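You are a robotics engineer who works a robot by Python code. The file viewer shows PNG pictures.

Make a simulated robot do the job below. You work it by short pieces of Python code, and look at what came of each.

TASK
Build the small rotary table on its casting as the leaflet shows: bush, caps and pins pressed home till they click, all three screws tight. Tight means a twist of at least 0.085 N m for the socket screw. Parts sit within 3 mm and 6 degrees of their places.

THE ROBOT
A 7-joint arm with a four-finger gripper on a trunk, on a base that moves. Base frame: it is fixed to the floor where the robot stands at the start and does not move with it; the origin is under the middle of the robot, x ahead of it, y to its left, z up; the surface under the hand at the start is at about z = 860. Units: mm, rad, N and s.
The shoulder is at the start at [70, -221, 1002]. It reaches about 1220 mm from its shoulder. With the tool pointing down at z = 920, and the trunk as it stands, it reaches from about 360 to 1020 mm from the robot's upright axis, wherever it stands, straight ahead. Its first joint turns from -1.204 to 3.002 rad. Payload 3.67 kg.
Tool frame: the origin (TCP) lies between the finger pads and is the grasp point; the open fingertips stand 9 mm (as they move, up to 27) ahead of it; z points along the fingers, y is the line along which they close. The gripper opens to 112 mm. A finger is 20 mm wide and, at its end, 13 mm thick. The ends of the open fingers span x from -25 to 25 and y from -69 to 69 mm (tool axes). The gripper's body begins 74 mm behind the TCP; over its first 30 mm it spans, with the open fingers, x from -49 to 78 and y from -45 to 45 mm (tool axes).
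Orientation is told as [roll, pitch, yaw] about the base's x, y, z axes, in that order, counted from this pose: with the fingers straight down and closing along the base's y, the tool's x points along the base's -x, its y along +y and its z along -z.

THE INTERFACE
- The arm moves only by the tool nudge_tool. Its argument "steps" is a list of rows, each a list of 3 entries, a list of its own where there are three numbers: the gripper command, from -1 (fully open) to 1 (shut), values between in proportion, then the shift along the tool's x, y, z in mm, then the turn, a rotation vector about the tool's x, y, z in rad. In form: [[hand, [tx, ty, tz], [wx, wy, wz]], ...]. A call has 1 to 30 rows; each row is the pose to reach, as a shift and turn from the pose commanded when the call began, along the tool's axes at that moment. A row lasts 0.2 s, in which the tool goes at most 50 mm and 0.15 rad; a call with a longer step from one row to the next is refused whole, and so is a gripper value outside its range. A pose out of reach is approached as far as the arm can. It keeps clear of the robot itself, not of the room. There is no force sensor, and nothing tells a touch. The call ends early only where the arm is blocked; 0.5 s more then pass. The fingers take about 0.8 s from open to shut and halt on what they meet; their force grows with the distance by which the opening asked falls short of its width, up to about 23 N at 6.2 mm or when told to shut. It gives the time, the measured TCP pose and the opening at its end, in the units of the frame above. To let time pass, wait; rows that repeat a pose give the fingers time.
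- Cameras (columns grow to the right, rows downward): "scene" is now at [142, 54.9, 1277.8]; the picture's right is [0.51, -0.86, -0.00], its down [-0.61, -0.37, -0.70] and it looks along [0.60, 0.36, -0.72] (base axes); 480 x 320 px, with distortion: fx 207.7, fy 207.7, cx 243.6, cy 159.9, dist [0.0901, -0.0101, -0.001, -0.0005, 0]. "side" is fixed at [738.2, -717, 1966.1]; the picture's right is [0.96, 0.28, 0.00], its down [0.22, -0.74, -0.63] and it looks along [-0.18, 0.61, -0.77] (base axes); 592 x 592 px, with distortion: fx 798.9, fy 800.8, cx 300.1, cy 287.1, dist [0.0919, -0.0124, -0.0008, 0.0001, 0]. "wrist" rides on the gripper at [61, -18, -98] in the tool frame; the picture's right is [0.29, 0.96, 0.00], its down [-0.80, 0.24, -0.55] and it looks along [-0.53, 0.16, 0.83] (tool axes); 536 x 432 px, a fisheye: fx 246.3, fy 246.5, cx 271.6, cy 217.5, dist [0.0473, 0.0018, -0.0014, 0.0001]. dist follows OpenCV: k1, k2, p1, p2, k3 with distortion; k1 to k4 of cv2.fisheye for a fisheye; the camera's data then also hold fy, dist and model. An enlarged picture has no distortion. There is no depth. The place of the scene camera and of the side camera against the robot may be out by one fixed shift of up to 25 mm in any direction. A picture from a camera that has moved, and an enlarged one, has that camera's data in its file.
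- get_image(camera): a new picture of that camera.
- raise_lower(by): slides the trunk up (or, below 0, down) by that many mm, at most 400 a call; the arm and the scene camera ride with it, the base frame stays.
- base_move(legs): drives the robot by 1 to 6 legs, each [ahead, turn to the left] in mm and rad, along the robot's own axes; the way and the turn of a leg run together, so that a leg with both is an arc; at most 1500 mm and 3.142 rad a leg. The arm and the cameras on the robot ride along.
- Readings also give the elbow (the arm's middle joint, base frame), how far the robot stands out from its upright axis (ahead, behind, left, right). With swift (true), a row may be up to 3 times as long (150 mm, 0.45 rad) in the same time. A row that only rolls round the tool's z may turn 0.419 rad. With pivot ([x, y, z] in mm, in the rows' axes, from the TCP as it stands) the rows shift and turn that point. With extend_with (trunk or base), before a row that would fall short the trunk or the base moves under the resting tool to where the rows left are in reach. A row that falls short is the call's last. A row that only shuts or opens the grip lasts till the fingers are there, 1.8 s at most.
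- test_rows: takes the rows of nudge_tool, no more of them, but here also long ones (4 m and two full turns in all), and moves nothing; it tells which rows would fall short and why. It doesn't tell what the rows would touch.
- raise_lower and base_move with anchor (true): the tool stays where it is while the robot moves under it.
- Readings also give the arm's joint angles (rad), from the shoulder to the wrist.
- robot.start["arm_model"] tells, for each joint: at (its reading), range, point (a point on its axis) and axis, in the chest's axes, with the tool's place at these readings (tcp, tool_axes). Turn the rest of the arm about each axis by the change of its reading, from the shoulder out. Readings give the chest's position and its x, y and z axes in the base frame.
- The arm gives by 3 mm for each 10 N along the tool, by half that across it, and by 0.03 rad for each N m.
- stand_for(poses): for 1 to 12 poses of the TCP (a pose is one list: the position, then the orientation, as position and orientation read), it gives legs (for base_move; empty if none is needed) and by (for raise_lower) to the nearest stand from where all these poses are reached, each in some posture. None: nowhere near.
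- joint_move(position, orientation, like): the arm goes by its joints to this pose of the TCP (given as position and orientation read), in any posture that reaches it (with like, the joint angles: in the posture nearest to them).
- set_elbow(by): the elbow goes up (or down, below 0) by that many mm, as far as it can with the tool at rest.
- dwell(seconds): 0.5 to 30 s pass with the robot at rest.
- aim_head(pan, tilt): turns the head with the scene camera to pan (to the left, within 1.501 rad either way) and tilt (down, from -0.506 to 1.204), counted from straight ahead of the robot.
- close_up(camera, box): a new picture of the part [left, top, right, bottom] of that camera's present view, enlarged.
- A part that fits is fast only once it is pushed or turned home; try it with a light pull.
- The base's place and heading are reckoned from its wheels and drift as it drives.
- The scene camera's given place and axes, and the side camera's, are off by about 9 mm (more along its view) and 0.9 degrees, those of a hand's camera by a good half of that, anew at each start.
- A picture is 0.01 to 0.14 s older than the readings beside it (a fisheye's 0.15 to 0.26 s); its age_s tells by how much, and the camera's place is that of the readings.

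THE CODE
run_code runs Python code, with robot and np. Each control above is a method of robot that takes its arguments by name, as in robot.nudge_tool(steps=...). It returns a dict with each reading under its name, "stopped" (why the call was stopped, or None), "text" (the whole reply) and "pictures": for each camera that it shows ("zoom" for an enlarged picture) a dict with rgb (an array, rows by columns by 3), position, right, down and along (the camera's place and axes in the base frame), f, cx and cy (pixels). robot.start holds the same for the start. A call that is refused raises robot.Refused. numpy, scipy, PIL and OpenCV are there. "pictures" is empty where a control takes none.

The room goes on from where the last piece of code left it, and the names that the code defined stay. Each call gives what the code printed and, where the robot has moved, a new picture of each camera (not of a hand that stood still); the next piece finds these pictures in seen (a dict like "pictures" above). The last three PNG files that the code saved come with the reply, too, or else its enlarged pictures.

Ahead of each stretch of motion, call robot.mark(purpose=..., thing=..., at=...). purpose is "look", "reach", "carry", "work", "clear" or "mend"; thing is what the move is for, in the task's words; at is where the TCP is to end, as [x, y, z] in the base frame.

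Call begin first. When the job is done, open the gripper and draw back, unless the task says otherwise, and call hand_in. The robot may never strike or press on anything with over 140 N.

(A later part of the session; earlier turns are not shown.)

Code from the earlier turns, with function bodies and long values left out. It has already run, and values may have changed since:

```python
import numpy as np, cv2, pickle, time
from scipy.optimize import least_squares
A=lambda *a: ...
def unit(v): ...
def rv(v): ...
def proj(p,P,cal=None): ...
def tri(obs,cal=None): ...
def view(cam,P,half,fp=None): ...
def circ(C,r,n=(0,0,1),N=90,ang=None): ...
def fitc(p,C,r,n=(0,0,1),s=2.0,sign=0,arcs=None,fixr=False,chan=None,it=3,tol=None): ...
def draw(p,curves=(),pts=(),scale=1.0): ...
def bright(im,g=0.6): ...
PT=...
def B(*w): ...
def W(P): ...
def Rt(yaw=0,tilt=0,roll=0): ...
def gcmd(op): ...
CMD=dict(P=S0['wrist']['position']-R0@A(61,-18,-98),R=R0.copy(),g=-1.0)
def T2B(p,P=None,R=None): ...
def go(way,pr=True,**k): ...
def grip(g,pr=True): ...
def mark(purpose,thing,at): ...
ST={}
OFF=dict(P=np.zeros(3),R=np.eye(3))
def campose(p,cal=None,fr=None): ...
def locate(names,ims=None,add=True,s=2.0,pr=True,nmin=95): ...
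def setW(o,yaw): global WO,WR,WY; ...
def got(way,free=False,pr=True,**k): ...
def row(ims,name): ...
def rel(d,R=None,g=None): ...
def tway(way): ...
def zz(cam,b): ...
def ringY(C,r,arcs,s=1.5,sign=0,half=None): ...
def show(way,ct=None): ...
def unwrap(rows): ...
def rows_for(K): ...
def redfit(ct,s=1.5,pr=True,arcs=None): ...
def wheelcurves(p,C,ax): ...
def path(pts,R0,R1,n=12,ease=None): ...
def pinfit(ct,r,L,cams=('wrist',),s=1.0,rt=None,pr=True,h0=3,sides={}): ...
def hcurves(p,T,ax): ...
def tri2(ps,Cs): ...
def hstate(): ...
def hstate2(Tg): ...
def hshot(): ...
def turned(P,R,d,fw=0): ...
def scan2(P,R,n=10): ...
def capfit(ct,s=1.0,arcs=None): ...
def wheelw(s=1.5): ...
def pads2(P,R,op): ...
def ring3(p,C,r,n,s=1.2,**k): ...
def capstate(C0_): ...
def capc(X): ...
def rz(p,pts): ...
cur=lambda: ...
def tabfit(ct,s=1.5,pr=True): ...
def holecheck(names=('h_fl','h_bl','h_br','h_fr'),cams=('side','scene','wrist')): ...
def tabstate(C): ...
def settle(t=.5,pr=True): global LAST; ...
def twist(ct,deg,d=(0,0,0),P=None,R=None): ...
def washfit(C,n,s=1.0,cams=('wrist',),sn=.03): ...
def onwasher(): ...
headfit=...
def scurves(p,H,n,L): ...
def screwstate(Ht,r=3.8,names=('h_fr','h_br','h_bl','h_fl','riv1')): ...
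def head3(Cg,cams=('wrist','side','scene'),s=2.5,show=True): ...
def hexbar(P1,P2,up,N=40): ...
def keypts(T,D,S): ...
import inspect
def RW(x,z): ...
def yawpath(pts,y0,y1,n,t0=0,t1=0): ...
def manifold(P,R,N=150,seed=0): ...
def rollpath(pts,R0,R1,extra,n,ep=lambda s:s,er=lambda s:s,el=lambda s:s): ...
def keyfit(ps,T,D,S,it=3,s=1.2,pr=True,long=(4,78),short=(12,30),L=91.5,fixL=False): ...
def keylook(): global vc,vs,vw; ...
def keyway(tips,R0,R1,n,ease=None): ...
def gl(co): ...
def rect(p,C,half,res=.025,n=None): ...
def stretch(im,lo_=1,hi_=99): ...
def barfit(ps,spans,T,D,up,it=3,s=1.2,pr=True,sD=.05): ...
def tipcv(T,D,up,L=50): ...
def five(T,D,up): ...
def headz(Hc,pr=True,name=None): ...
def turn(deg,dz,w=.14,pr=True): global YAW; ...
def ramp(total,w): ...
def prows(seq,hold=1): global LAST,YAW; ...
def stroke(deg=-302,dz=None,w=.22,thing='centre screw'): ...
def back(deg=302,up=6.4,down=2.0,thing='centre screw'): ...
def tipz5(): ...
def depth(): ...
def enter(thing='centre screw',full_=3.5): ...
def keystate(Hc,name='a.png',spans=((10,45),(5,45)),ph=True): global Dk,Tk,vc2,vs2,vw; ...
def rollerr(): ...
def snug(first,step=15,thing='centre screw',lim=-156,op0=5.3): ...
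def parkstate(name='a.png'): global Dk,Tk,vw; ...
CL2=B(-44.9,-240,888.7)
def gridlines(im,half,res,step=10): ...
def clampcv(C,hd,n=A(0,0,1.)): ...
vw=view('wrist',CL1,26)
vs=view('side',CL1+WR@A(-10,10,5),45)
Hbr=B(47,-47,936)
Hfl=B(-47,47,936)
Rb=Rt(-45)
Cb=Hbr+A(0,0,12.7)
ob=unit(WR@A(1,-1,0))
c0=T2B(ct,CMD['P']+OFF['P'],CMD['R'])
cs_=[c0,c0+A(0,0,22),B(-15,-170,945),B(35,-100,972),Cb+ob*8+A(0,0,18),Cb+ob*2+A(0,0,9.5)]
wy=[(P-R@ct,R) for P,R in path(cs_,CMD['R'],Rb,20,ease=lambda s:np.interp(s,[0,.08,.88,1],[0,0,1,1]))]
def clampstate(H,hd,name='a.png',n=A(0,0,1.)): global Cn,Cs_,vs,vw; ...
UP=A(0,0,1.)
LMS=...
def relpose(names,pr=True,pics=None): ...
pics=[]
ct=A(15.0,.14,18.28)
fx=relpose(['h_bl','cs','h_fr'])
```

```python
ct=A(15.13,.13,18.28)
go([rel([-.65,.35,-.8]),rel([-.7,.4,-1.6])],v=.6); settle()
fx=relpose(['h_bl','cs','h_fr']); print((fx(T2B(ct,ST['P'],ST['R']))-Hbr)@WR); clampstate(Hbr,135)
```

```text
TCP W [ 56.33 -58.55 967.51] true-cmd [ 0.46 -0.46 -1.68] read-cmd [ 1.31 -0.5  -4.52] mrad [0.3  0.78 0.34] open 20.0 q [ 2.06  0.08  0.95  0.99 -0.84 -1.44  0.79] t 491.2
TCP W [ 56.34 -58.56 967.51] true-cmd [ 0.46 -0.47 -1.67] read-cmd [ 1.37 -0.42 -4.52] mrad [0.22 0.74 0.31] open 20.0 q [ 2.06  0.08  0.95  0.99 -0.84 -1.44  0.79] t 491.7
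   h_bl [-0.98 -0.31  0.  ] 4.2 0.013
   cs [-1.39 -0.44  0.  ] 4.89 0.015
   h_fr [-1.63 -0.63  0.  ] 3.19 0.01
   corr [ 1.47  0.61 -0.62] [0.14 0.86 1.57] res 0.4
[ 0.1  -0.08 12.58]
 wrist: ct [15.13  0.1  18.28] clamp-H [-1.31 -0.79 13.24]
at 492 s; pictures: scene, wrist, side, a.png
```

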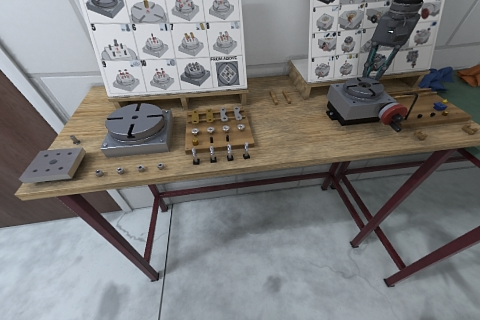

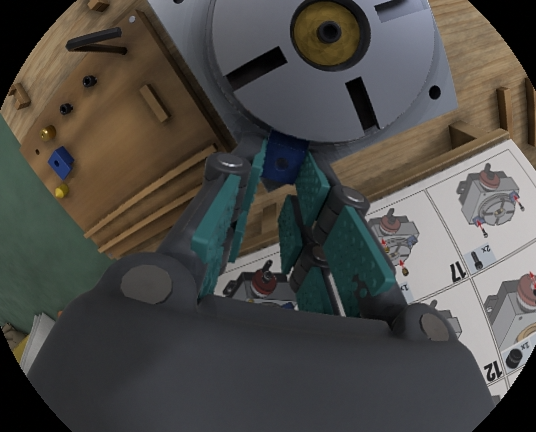

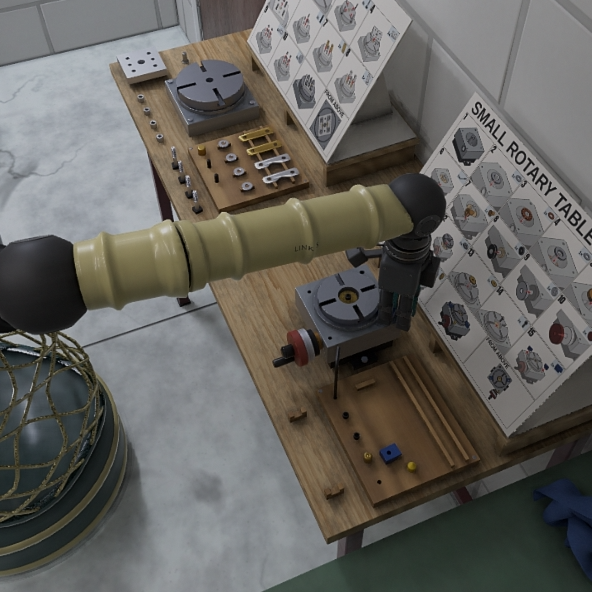

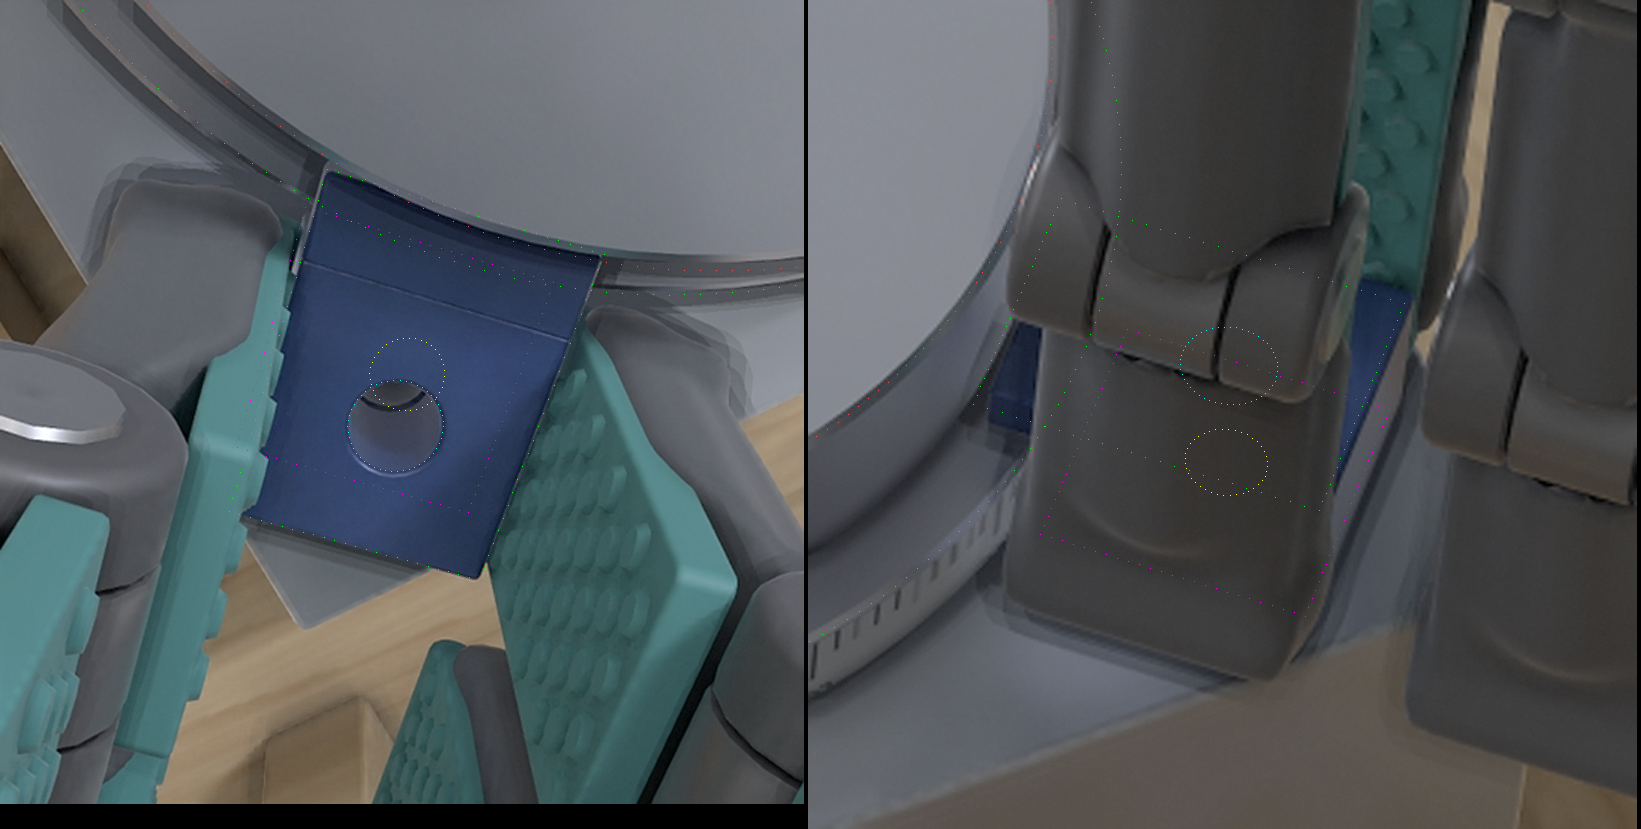

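```python
mark('clear','blue clamp',CMD['P']+A(0,0,22))
go([rel([0,0,0],None,gcmd(26)),rel([0,0,0],None,gcmd(26))],pr=False,hold=2)
go([rel([0,0,22],None,gcmd(27))],v=8,tail=False,pr=False)
hd2=3.6; Rc2=Rt(hd2,-25); u2=WR@A(np.cos(np.radians(hd2)),np.sin(np.radians(hd2)),0)
corner=CL2+u2*6+A(0,0,877.8-888.7); Pc2=corner-Rc2@A(-25,0,27.2); print(W(Pc2),Rc2[:,2]@WR, W(Pc2+Rc2@A(5,0,27.2)))
OFF.update(P=WR@A(.8,.4,0)+A(0,0,-2.2),R=np.eye(3))
mark('reach','blue clamp',Pc2)
wy=path([CMD['P']+OFF['P'],B(35,-110,1000),B(-25,-200,965),Pc2+A(0,0,36),Pc2+A(0,0,16)],CMD['R'],Rc2,14,ease=lambda s:min(1,s/.85))
got([(P,R,gcmd(28)) for P,R in wy],v=18); settle()
vw=view('wrist',CL2+WR@A(-8,0,0),34); vs=view('side',CL2+WR@A(-15,0,10),45); vk=view('side',Cb+A(0,0,-5),24)
cv=clampcv(CL2,hd2)+pads2(ST['P'],ST['R'],28)
row([draw(dict(vw,rgb=bright(vw['rgb'],.7)),cv,scale=1.2),draw(dict(vs,rgb=bright(vs['rgb'],.7)),cv),draw(dict(vk,rgb=bright(vk['rgb'],.7)),clampcv(Cb,135))],'a.png')
```

```text
[ -50.05 -240.32  913.02] [-0.42 -0.03 -0.91] [ -66.05 -241.33  890.48]
TCP W [ -52.11 -239.74  930.04] true-cmd [-1.26  0.99 -1.18] read-cmd [ 0.94  1.48 -1.96] mrad [-1.99 -0.87 -6.96] open 28.3 q [ 1.9   0.11  0.9   0.65 -1.03 -1.89 -0.37] t 498.5
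TCP W [ -52.15 -239.79  930.04] true-cmd [-1.29  0.93 -1.18] read-cmd [ 1.02  1.42 -1.96] mrad [-1.82 -1.13 -6.91] open 28.3 q [ 1.9   0.11  0.9   0.65 -1.03 -1.89 -0.37] t 499.0
at 499 s; pictures: scene, wrist, side, a.png
```

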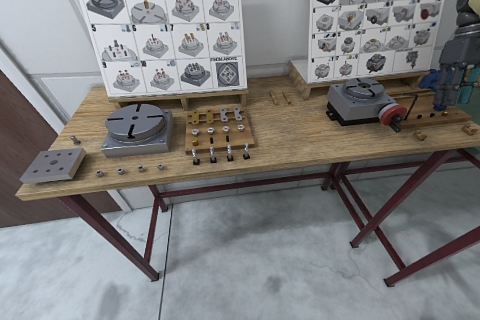

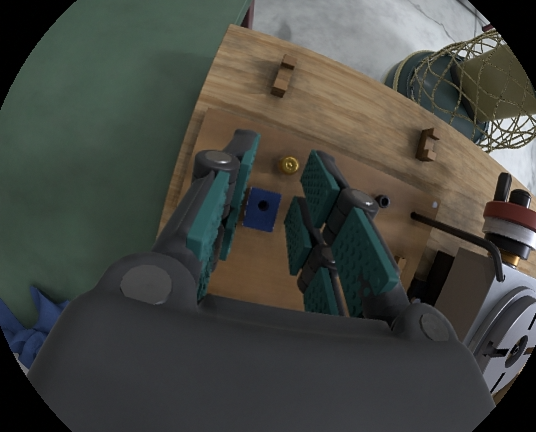

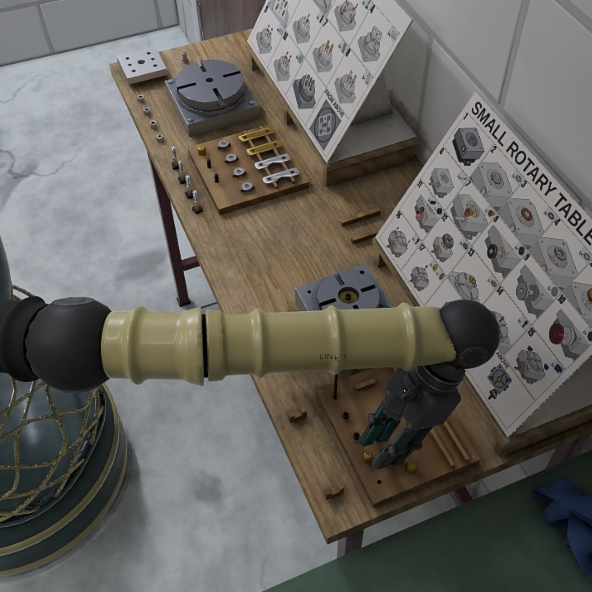

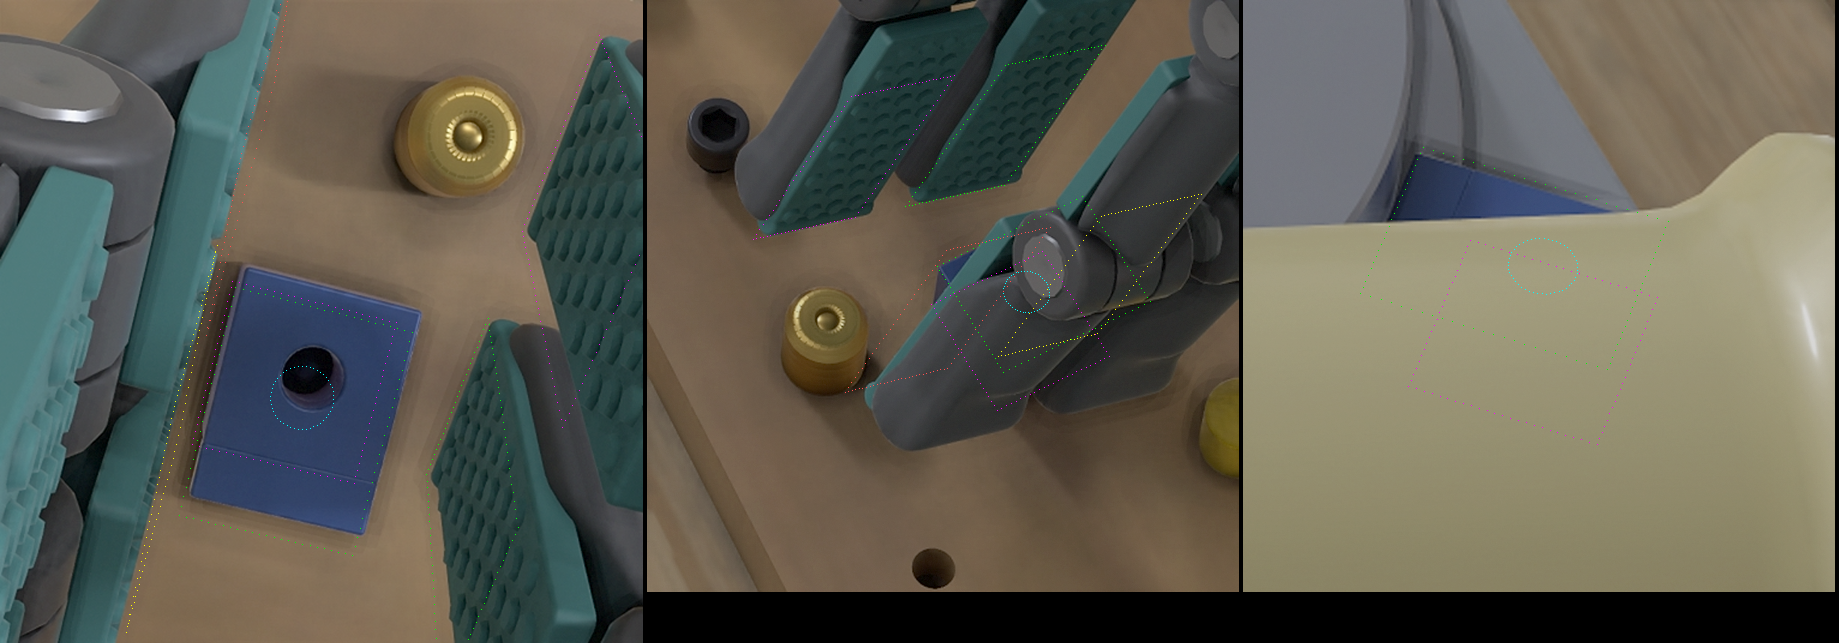

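```python
o=fitc(vw,CL2+WR@A(-2.2,.8,0),3.6,UP,1.2,True); d=(o['C']-CL2); print(d@WR,o['r'],o['rms'])
Ptrue=ST['P']-d+A(0,0,-.4); print(W(Ptrue)); dd=Pc2-Ptrue; print(dd@WR)
go([(CMD['P']+dd*A(1,1,.4),CMD['R']),(CMD['P']+dd,CMD['R'])],v=4,tail=False,pr=False); grip(gcmd(12),pr=False); settle()
vw=view('wrist',CL2,26); o=fitc(vw,CL2-A(*d[:2],0)*-.5,3.6,UP,2.,True); o=fitc(vw,o['C'],3.6,UP,.7,True); print(W(o['C']),o['r'],o['rms'])
ct=ST['R'].T@(o['C']-ST['P']); print('ct',ct,'nominal',Rc2.T@(CL2-Pc2))
vs=view('side',CL2+WR@A(-15,0,0),35); vc=view('scene',CL2+WR@A(-15,0,0),35)
cv=clampcv(o['C'],hd2)
row([draw(dict(vw,rgb=bright(vw['rgb'],.7)),cv,scale=1.2),bright(vs['rgb'],.7),bright(vc['rgb'],.7)],'a.png')
```

```text
[-2.41  0.6   0.  ] 3.537157600677746 0.054057965802075274
[ -49.74 -240.4   929.64]
[ -0.31   0.07 -16.62]
TCP W [ -50.21 -240.89  911.94] true-cmd [ 0.95 -0.24 -2.65] read-cmd [ 2.35 -1.19 -2.13] mrad [-0.88  0.09 -5.35] open 19.9 q [ 1.88  0.11  0.9   0.66 -1.03 -1.87 -0.37] t 501.6
[ -46.06 -240.45  888.7 ] 3.5195543852614035 0.04483322282580795
ct [-13.61   0.22  19.3 ] nominal [-14.96  -0.    19.86]
at 502 s; pictures: scene, wrist, side, a.png
```

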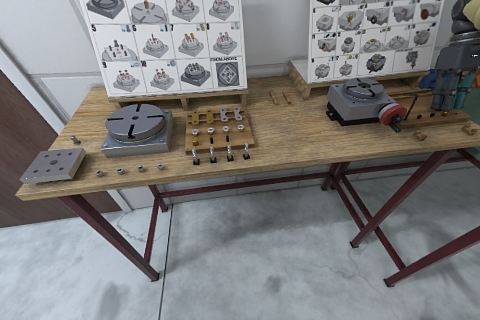

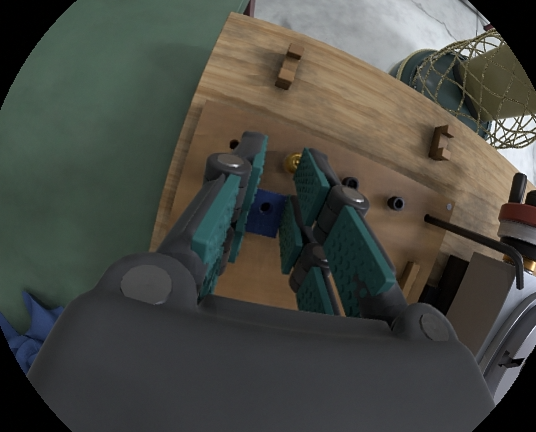

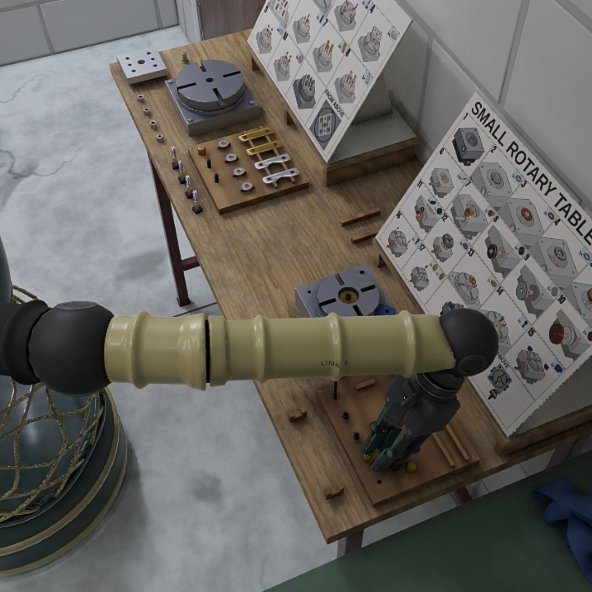

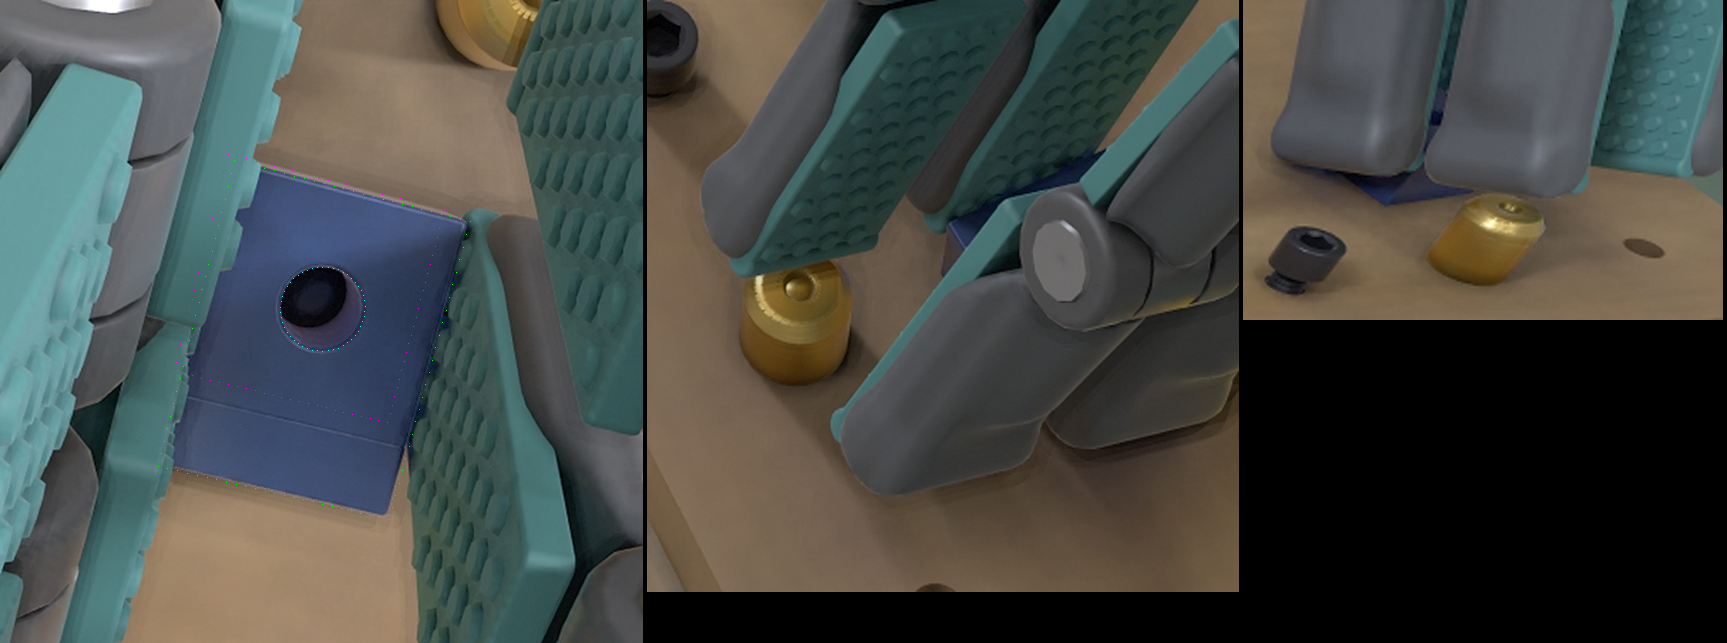

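```python
Rf=Rt(-45,-25); Cf=Hfl+A(0,0,12.7); of=unit(WR@A(-1,1,0))
OFF.update(P=WR@A(1.,.4,0)+A(0,0,-2.2),R=np.eye(3))
c0=T2B(ct,CMD['P']+OFF['P'],CMD['R'])
cs_=[c0,c0+A(0,0,25),B(-30,-195,955),B(-20,-140,988),B(-35,10,988),Cf+of*8+A(0,0,28),Cf+of*2.5+A(0,0,9.5)]
wy=[(P-R@ct,R) for P,R in path(cs_,CMD['R'],Rf,24,ease=lambda s:np.interp(s,[0,.1,.85,1],[0,0,1,1]))]
r_=tway([(P-OFF['P'],R) for P,R in wy]+[(Cf-Rf@ct-OFF['P'],Rf)]); print(r_)
if r_.startswith('every'):
    mark('carry','blue clamp',Cf-Rf@ct)
    got(wy,v=22,w=.14); settle(); clampstate(Hfl,-45)
```

```text
every row is in reach
TCP W [-52.19  50.12 980.54] true-cmd [ 0.68 -1.04 -3.1 ] read-cmd [ 1.28  1.09 -2.88] mrad [ 0.38  0.93 -2.44] open 19.9 q [ 2.15  0.14  0.94  1.23 -0.49 -1.62  0.87] t 505.9
TCP W [-52.25  50.17 980.54] true-cmd [ 0.62 -1.   -3.1 ] read-cmd [ 1.28  1.09 -2.88] mrad [ 0.22  0.79 -2.4 ] open 19.9 q [ 2.15  0.14  0.94  1.23 -0.49 -1.62  0.87] t 506.4
 wrist: ct [-13.51  -0.07  19.35] clamp-H [-2.45  0.24 21.3 ]
at 506 s; pictures: scene, wrist, side, a.png
```

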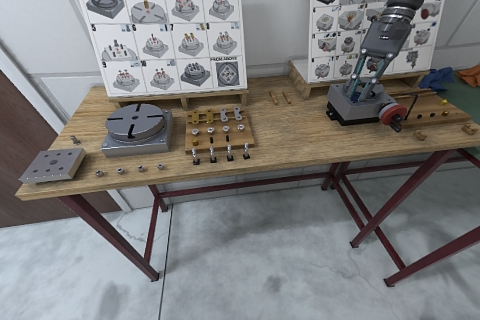

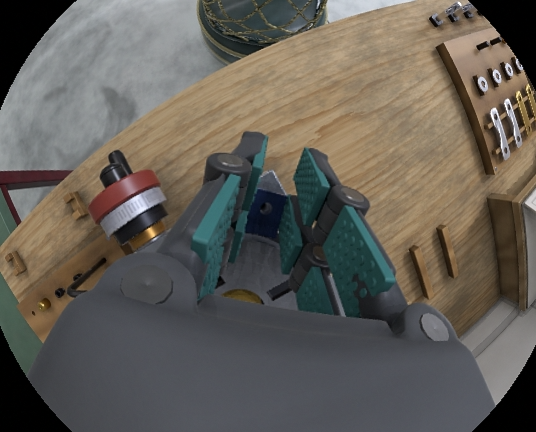

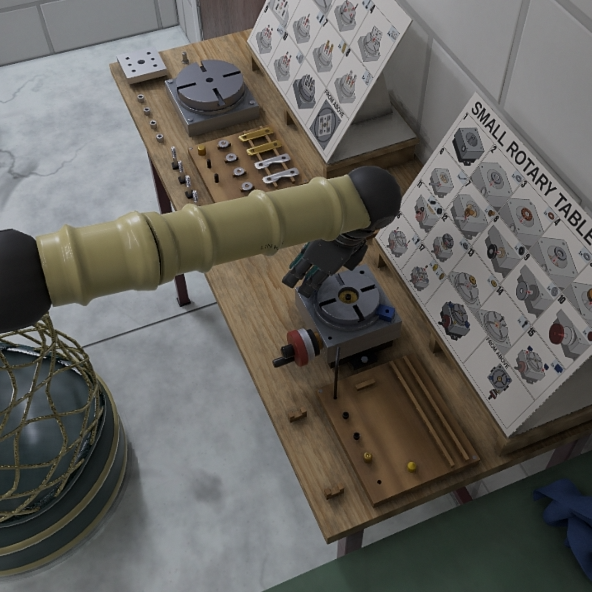

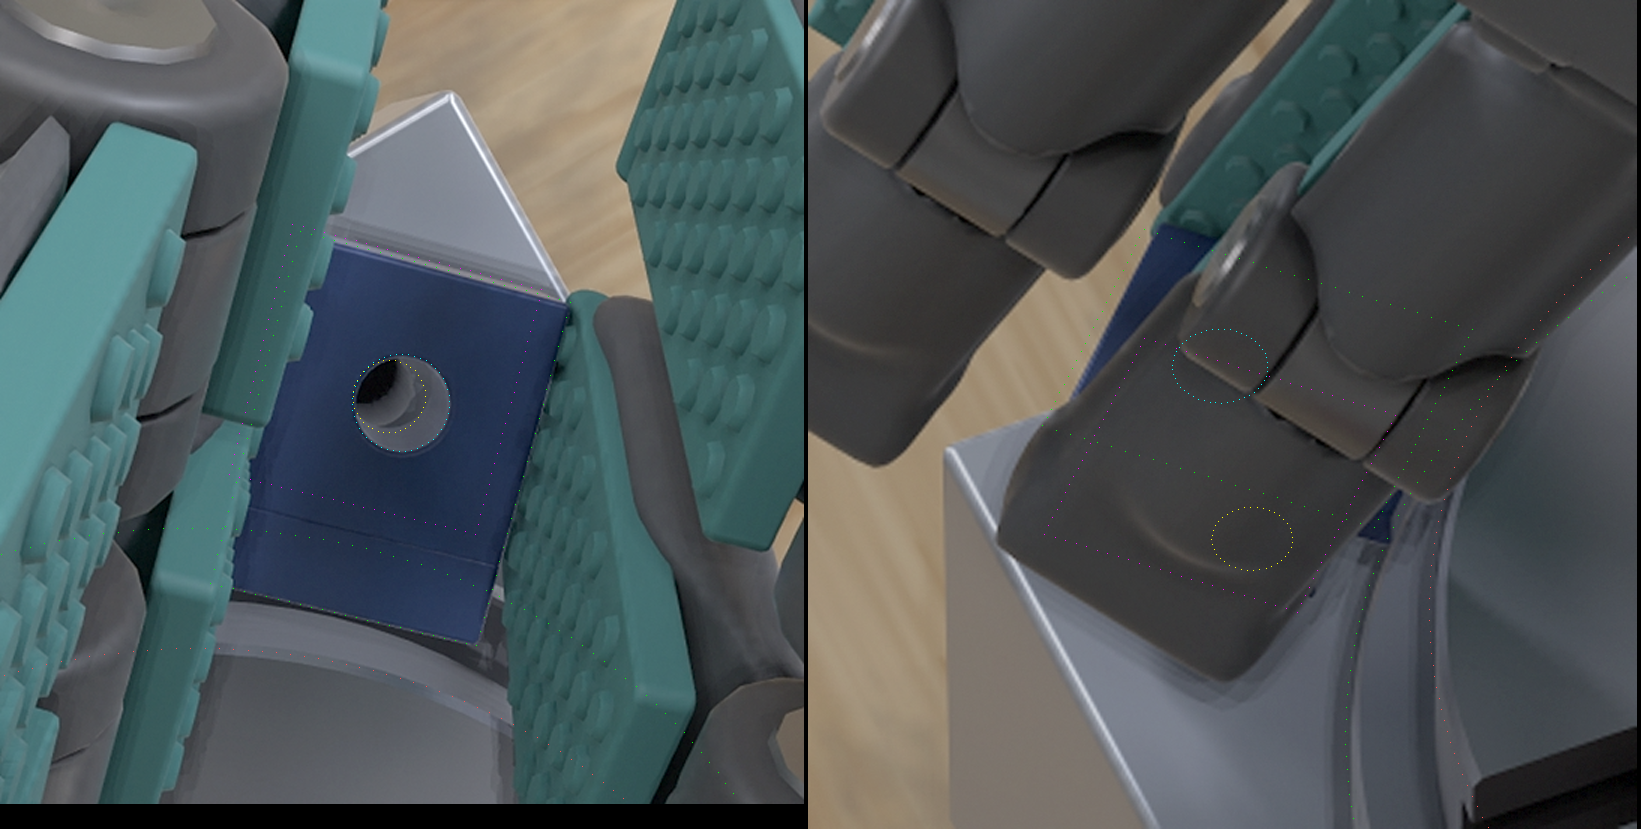

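```python
def edgefit(p,P1,P2,nrm,s=1.5,sign=None,N=30,chan=None):
    "offset (along nrm) of the strongest step near the segment"
    g=cv2.GaussianBlur((p['rgb'].astype(np.float32).mean(2) if chan is None else p['rgb'].astype(np.float32)@A(chan).astype(np.float32)),(0,0),.8)
    ds=np.arange(-s,s+.01,.04); pts_=np.linspace(P1,P2,N); out=[]
    prof=np.mean([cv2.remap(g,*(proj(p,q+ds[:,None]*nrm).T.astype(np.float32)[:,None]),cv2.INTER_LINEAR)[0] for q in pts_],0)
    d=np.gradient(prof); j=np.argmax(abs(d) if sign is None else sign*d); return ds[j]
def cornerfix():
    p=view('wrist',B(-60,60,936),16)
    ex=edgefit(p,B(-65,58.5,936),B(-65,62.5,936),WR[:,0],2.5,1,chan=(-1,0,1)); ey=edgefit(p,B(-62,65,936),B(-54,65,936),WR[:,1],2.5,-1,chan=(-1,0,1))
    return p,A(ex,ey)
p,e=cornerfix(); print(e)
ct=A(-13.5,-.05,19.35); Cn=T2B(ct,ST['P'],ST['R']); print((Cn-Hfl)@WR-A(*e,0))
vc=view('scene',Cn+A(0,0,-6),28); Cc=Cn-WR@A(*e,0)
row([gridlines(rect(vw,Hfl,22,.06),22,.06,5),draw(dict(vc,rgb=bright(vc['rgb'],.7)),clampcv(Cc,-45),scale=2)],'a.png')
```

```text
[-1.18 -0.86]
[-1.27  1.12 21.3 ]
at 506 s; pictures: a.png
```

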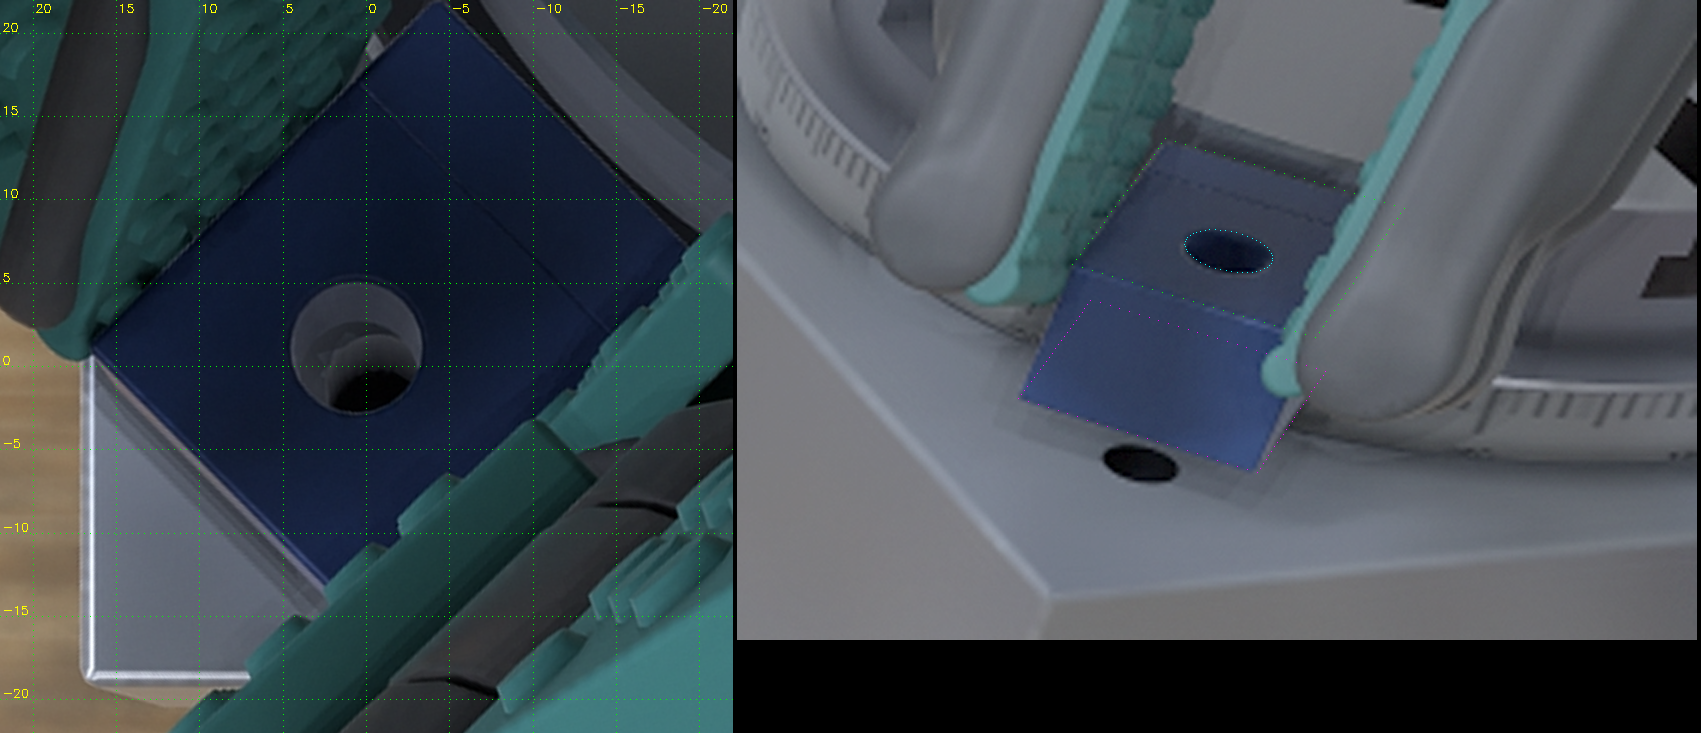

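```python
def cl2state():
    global Cc
    p,e=cornerfix(); Cn=T2B(ct,ST['P'],ST['R']); vw=view('wrist',Cn,16); o=fitc(vw,Cn,3.55,UP,.9,True)
    Cc=o['C']-WR@A(*e,0); vc=view('scene',Cc+A(0,0,-6),24); o2=fitc(vc,Cc,3.55,UP,1.,True)
    t_=tri([(dict(vc),proj(vc,o2['C']))]+[(vw,proj(vw,o['C']))]); 
    print(' wrist',(Cc-Hfl)@WR,'scene at that height',(o2['C']-Hfl)@WR,'ct',ST['R'].T@(o['C']-ST['P']))
    row([draw(dict(vw,rgb=bright(vw['rgb'],.6)),[circ(o['C'],3.55,UP,50),circ(Hfl+WR@A(*e,0),3,UP,50)],scale=1.2),draw(dict(vc,rgb=bright(vc['rgb'],.7)),clampcv(Cc,-45),scale=2)],'a.png')
go([rel([.6,-.5,-3]),rel([.9,-.8,-7.7])],v=2); settle(); cl2state()
```

```text
TCP W [-51.1   50.49 971.72] true-cmd [ 0.87  0.12 -4.22] read-cmd [ 1.06  0.68 -2.88] mrad [ 1.97 -2.53 -3.43] open 19.9 q [ 2.14  0.14  0.93  1.24 -0.5  -1.61  0.87] t 507.6
TCP W [-51.04  50.69 971.93] true-cmd [ 0.94  0.32 -4.02] read-cmd [ 1.11  0.9  -2.68] mrad [ 1.81 -2.67 -3.4 ] open 19.9 q [ 2.14  0.14  0.93  1.24 -0.5  -1.61  0.87] t 508.1
 wrist [-0.73  1.12 12.69] scene at that height [-0.05  0.32 12.69] ct [-13.7    0.18  19.26]
at 508 s; pictures: scene, wrist, side, a.png
```

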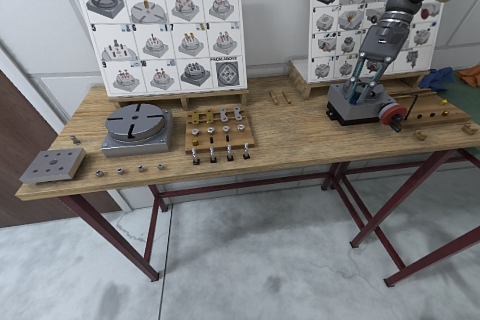

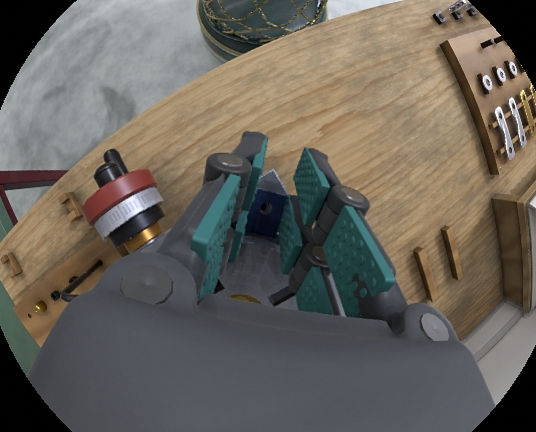

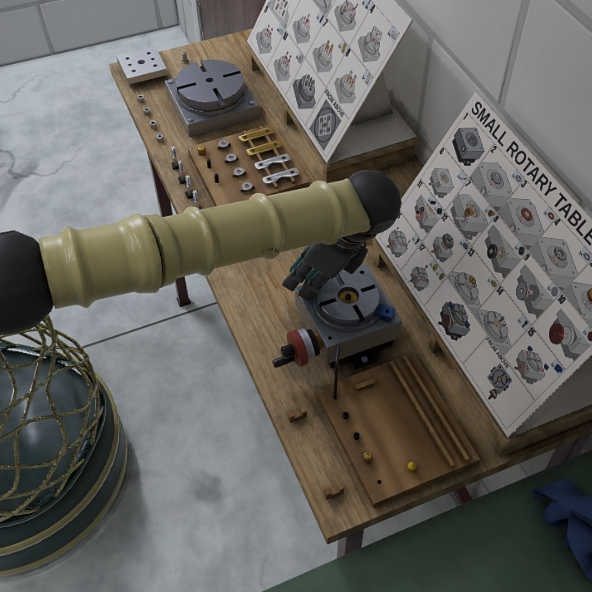

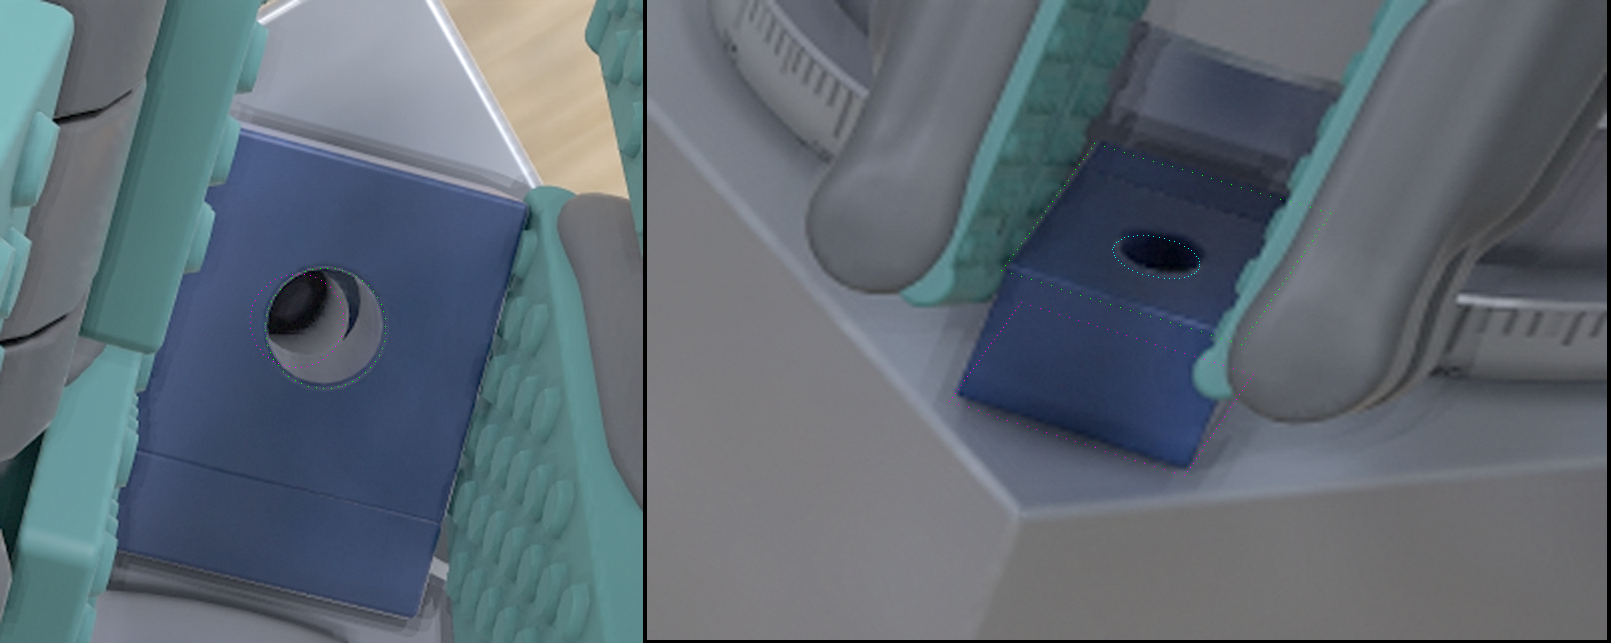

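```python
go([rel([.5,-.75,-.3]),rel([.55,-.8,-1.0])],v=.5); settle(); cl2state()
```

```text
TCP W [-51.45  48.65 972.06] true-cmd [-0.02 -0.91 -2.88] read-cmd [ 0.46 -0.3  -2.38] mrad [-1.38 -0.23 -1.38] open 19.9 q [ 2.14  0.14  0.93  1.23 -0.5  -1.61  0.87] t 509.2
TCP W [-51.39  48.72 972.06] true-cmd [ 0.03 -0.84 -2.88] read-cmd [ 0.39 -0.24 -2.38] mrad [-1.47 -0.17 -1.29] open 19.9 q [ 2.14  0.14  0.93  1.23 -0.5  -1.61  0.87] t 509.7
 wrist [-1.06 -0.04 12.82] scene at that height [-0.85 -0.36 12.82] ct [-13.47  -0.03  19.36]
at 510 s; pictures: scene, wrist, side, a.png
```

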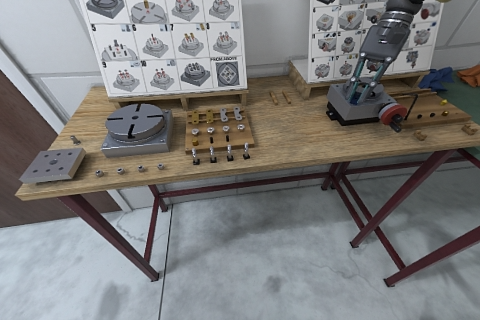

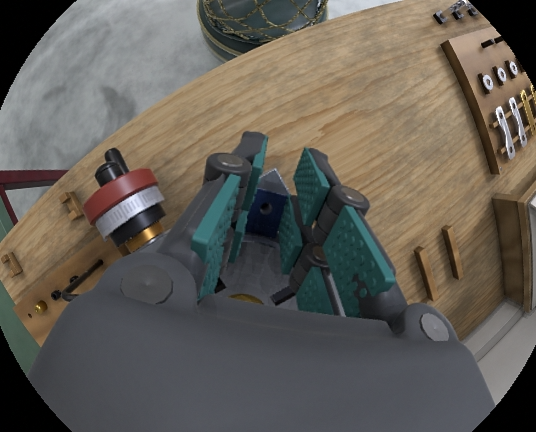

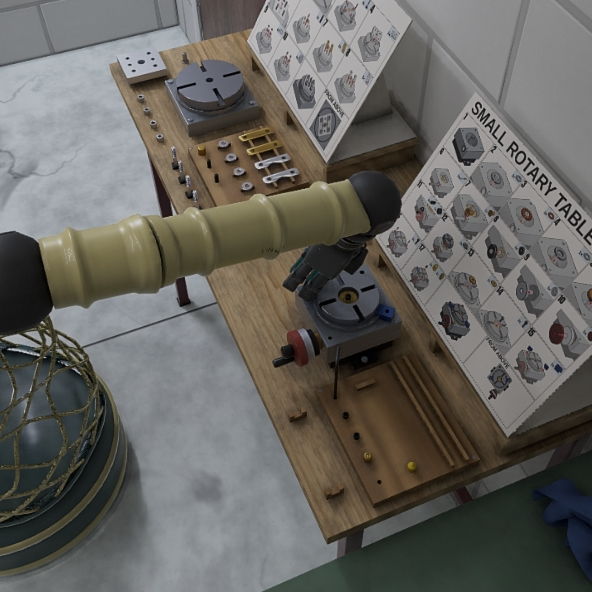

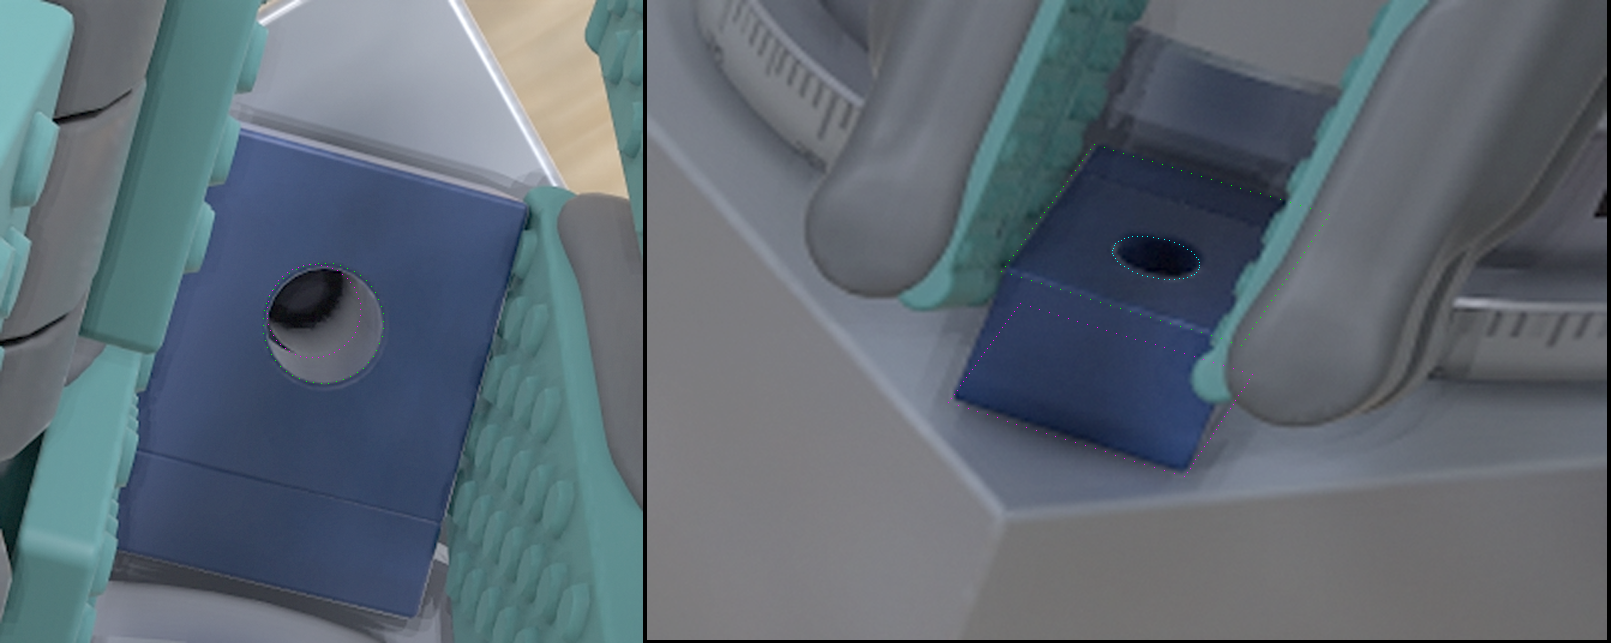

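```python
go([rel([.75,.1,0])],v=.4); settle(); cl2state()
```

```text
TCP W [-50.47  49.22 973.37] true-cmd [ 0.21 -0.44 -1.57] read-cmd [ 0.76  0.55 -2.08] mrad [ 0.6  -0.39 -2.6 ] open 19.9 q [ 2.14  0.14  0.93  1.23 -0.5  -1.61  0.87] t 510.4
TCP W [-50.36  49.26 973.36] true-cmd [ 0.31 -0.41 -1.58] read-cmd [ 0.76  0.55 -2.08] mrad [ 0.77 -0.05 -2.65] open 19.9 q [ 2.14  0.14  0.93  1.23 -0.5  -1.61  0.87] t 510.9
 wrist [-0.12  0.07 14.12] scene at that height [-2.01  1.47 14.12] ct [-13.72   0.15  19.25]
at 511 s; pictures: scene, wrist, side, a.png
```

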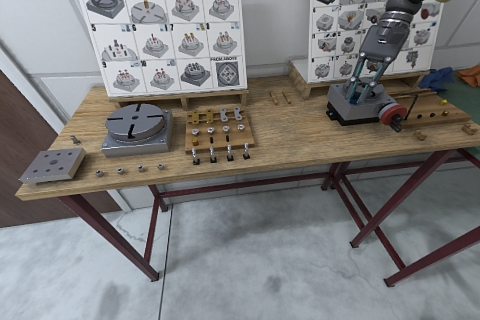

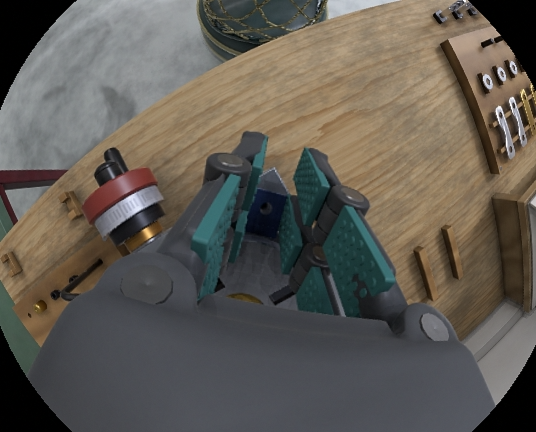

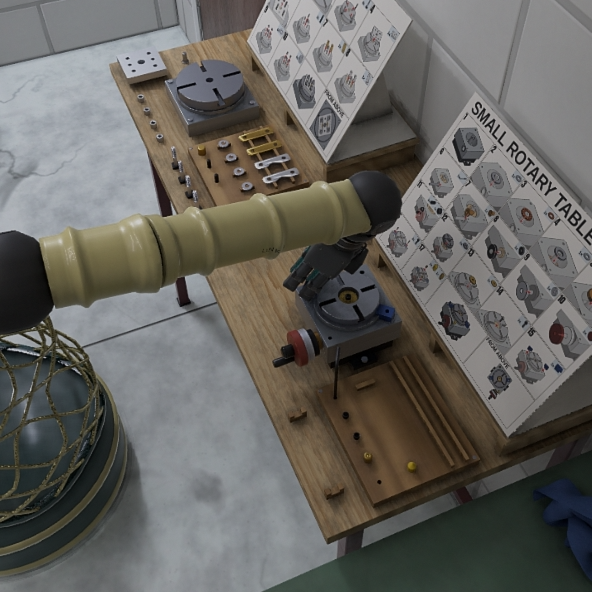

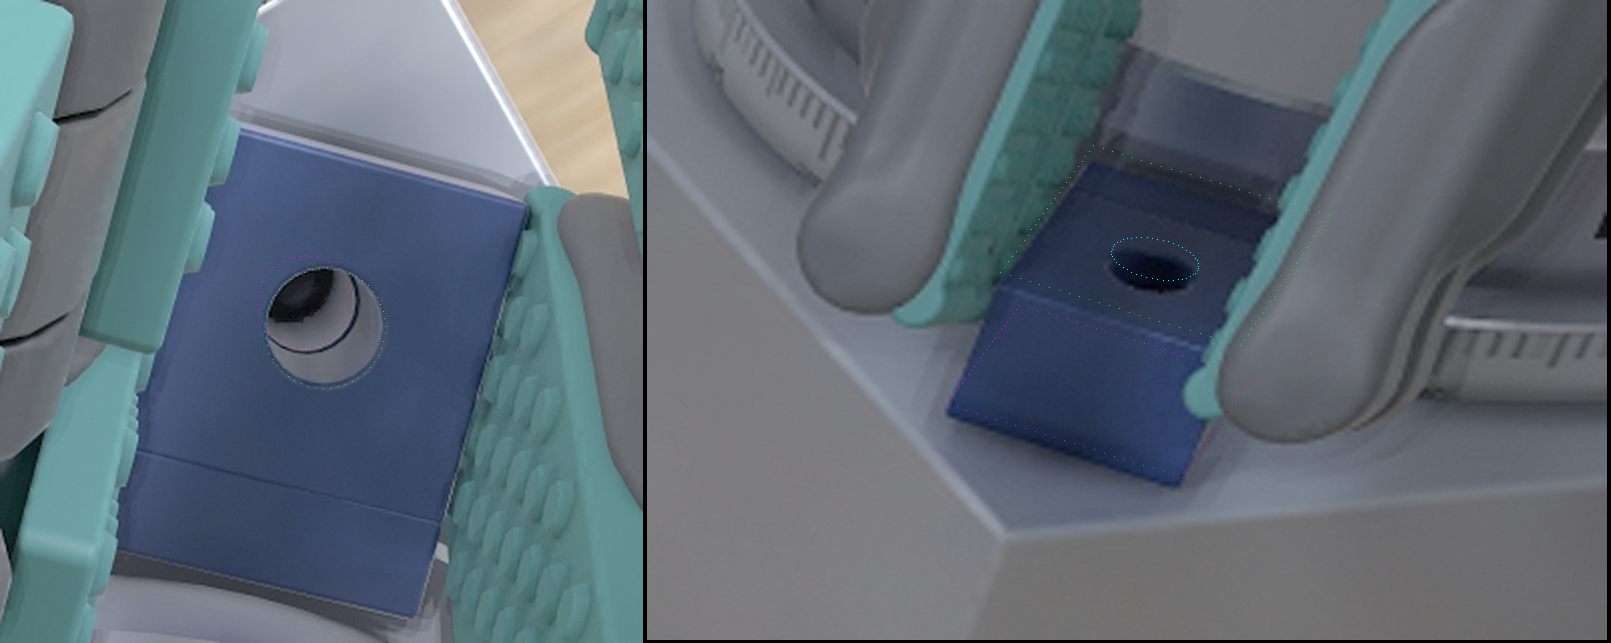

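```python
mark('clear','blue clamp',CMD['P']+A(0,0,28))
go([rel([0,0,0],None,gcmd(26)),rel([0,0,0],None,gcmd(26))],pr=False,hold=2)
go([rel([-1,1,28],None,gcmd(27))],v=9,tail=False,pr=False)
S3=B(-75,-194.2,886); S2_=B(-75,-156.2,886); cs=A(15,0,21.5)
Rs=Rt(0); Ps=S3-Rs@cs
OFF.update(P=WR@A(1.,.4,0)+A(0,0,-2.2),R=np.eye(3))
mark('reach','screw',Ps)
wy=path([CMD['P']+OFF['P'],B(-35,0,1010),B(-30,-140,1005),B(-52,-188,960),Ps+A(0,0,30),Ps+A(0,0,12)],CMD['R'],Rs,18,ease=lambda s:min(1,s/.8))
got([(P,R,gcmd(20)) for P,R in wy],v=24); settle()
vw=view('wrist',S3,16); o=fitc(vw,S3,4.9,UP,2.,True); o=fitc(vw,o['C'],4.9,UP,.7,True); print((o['C']-S3)@WR,o['r'],o['rms'])
ims=[draw(dict(vw,rgb=bright(vw['rgb'],.7)),[circ(o['C'],4.9,UP,60)])]
for C,hd_,cam in ((Cb,135,'side'),(Cf,-45,'side'),(Cf,-45,'scene')):
    v=view(cam,C+A(0,0,-4),20); ims.append(draw(dict(v,rgb=bright(v['rgb'],.7)),clampcv(C,hd_),scale=.8 if cam=='side' else 1))
row(ims,'a.png'); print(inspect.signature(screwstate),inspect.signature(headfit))
```

```text
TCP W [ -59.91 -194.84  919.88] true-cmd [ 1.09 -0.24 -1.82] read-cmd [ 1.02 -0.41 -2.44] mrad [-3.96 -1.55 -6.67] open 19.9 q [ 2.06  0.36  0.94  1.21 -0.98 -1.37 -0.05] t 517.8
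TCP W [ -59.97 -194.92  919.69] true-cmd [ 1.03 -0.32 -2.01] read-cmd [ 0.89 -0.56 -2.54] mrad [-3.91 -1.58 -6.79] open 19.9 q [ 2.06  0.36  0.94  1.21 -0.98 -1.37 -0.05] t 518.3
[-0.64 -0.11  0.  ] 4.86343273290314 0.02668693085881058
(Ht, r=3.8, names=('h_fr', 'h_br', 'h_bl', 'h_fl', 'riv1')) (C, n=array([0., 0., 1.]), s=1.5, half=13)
at 518 s; pictures: scene, wrist, side, a.png
```

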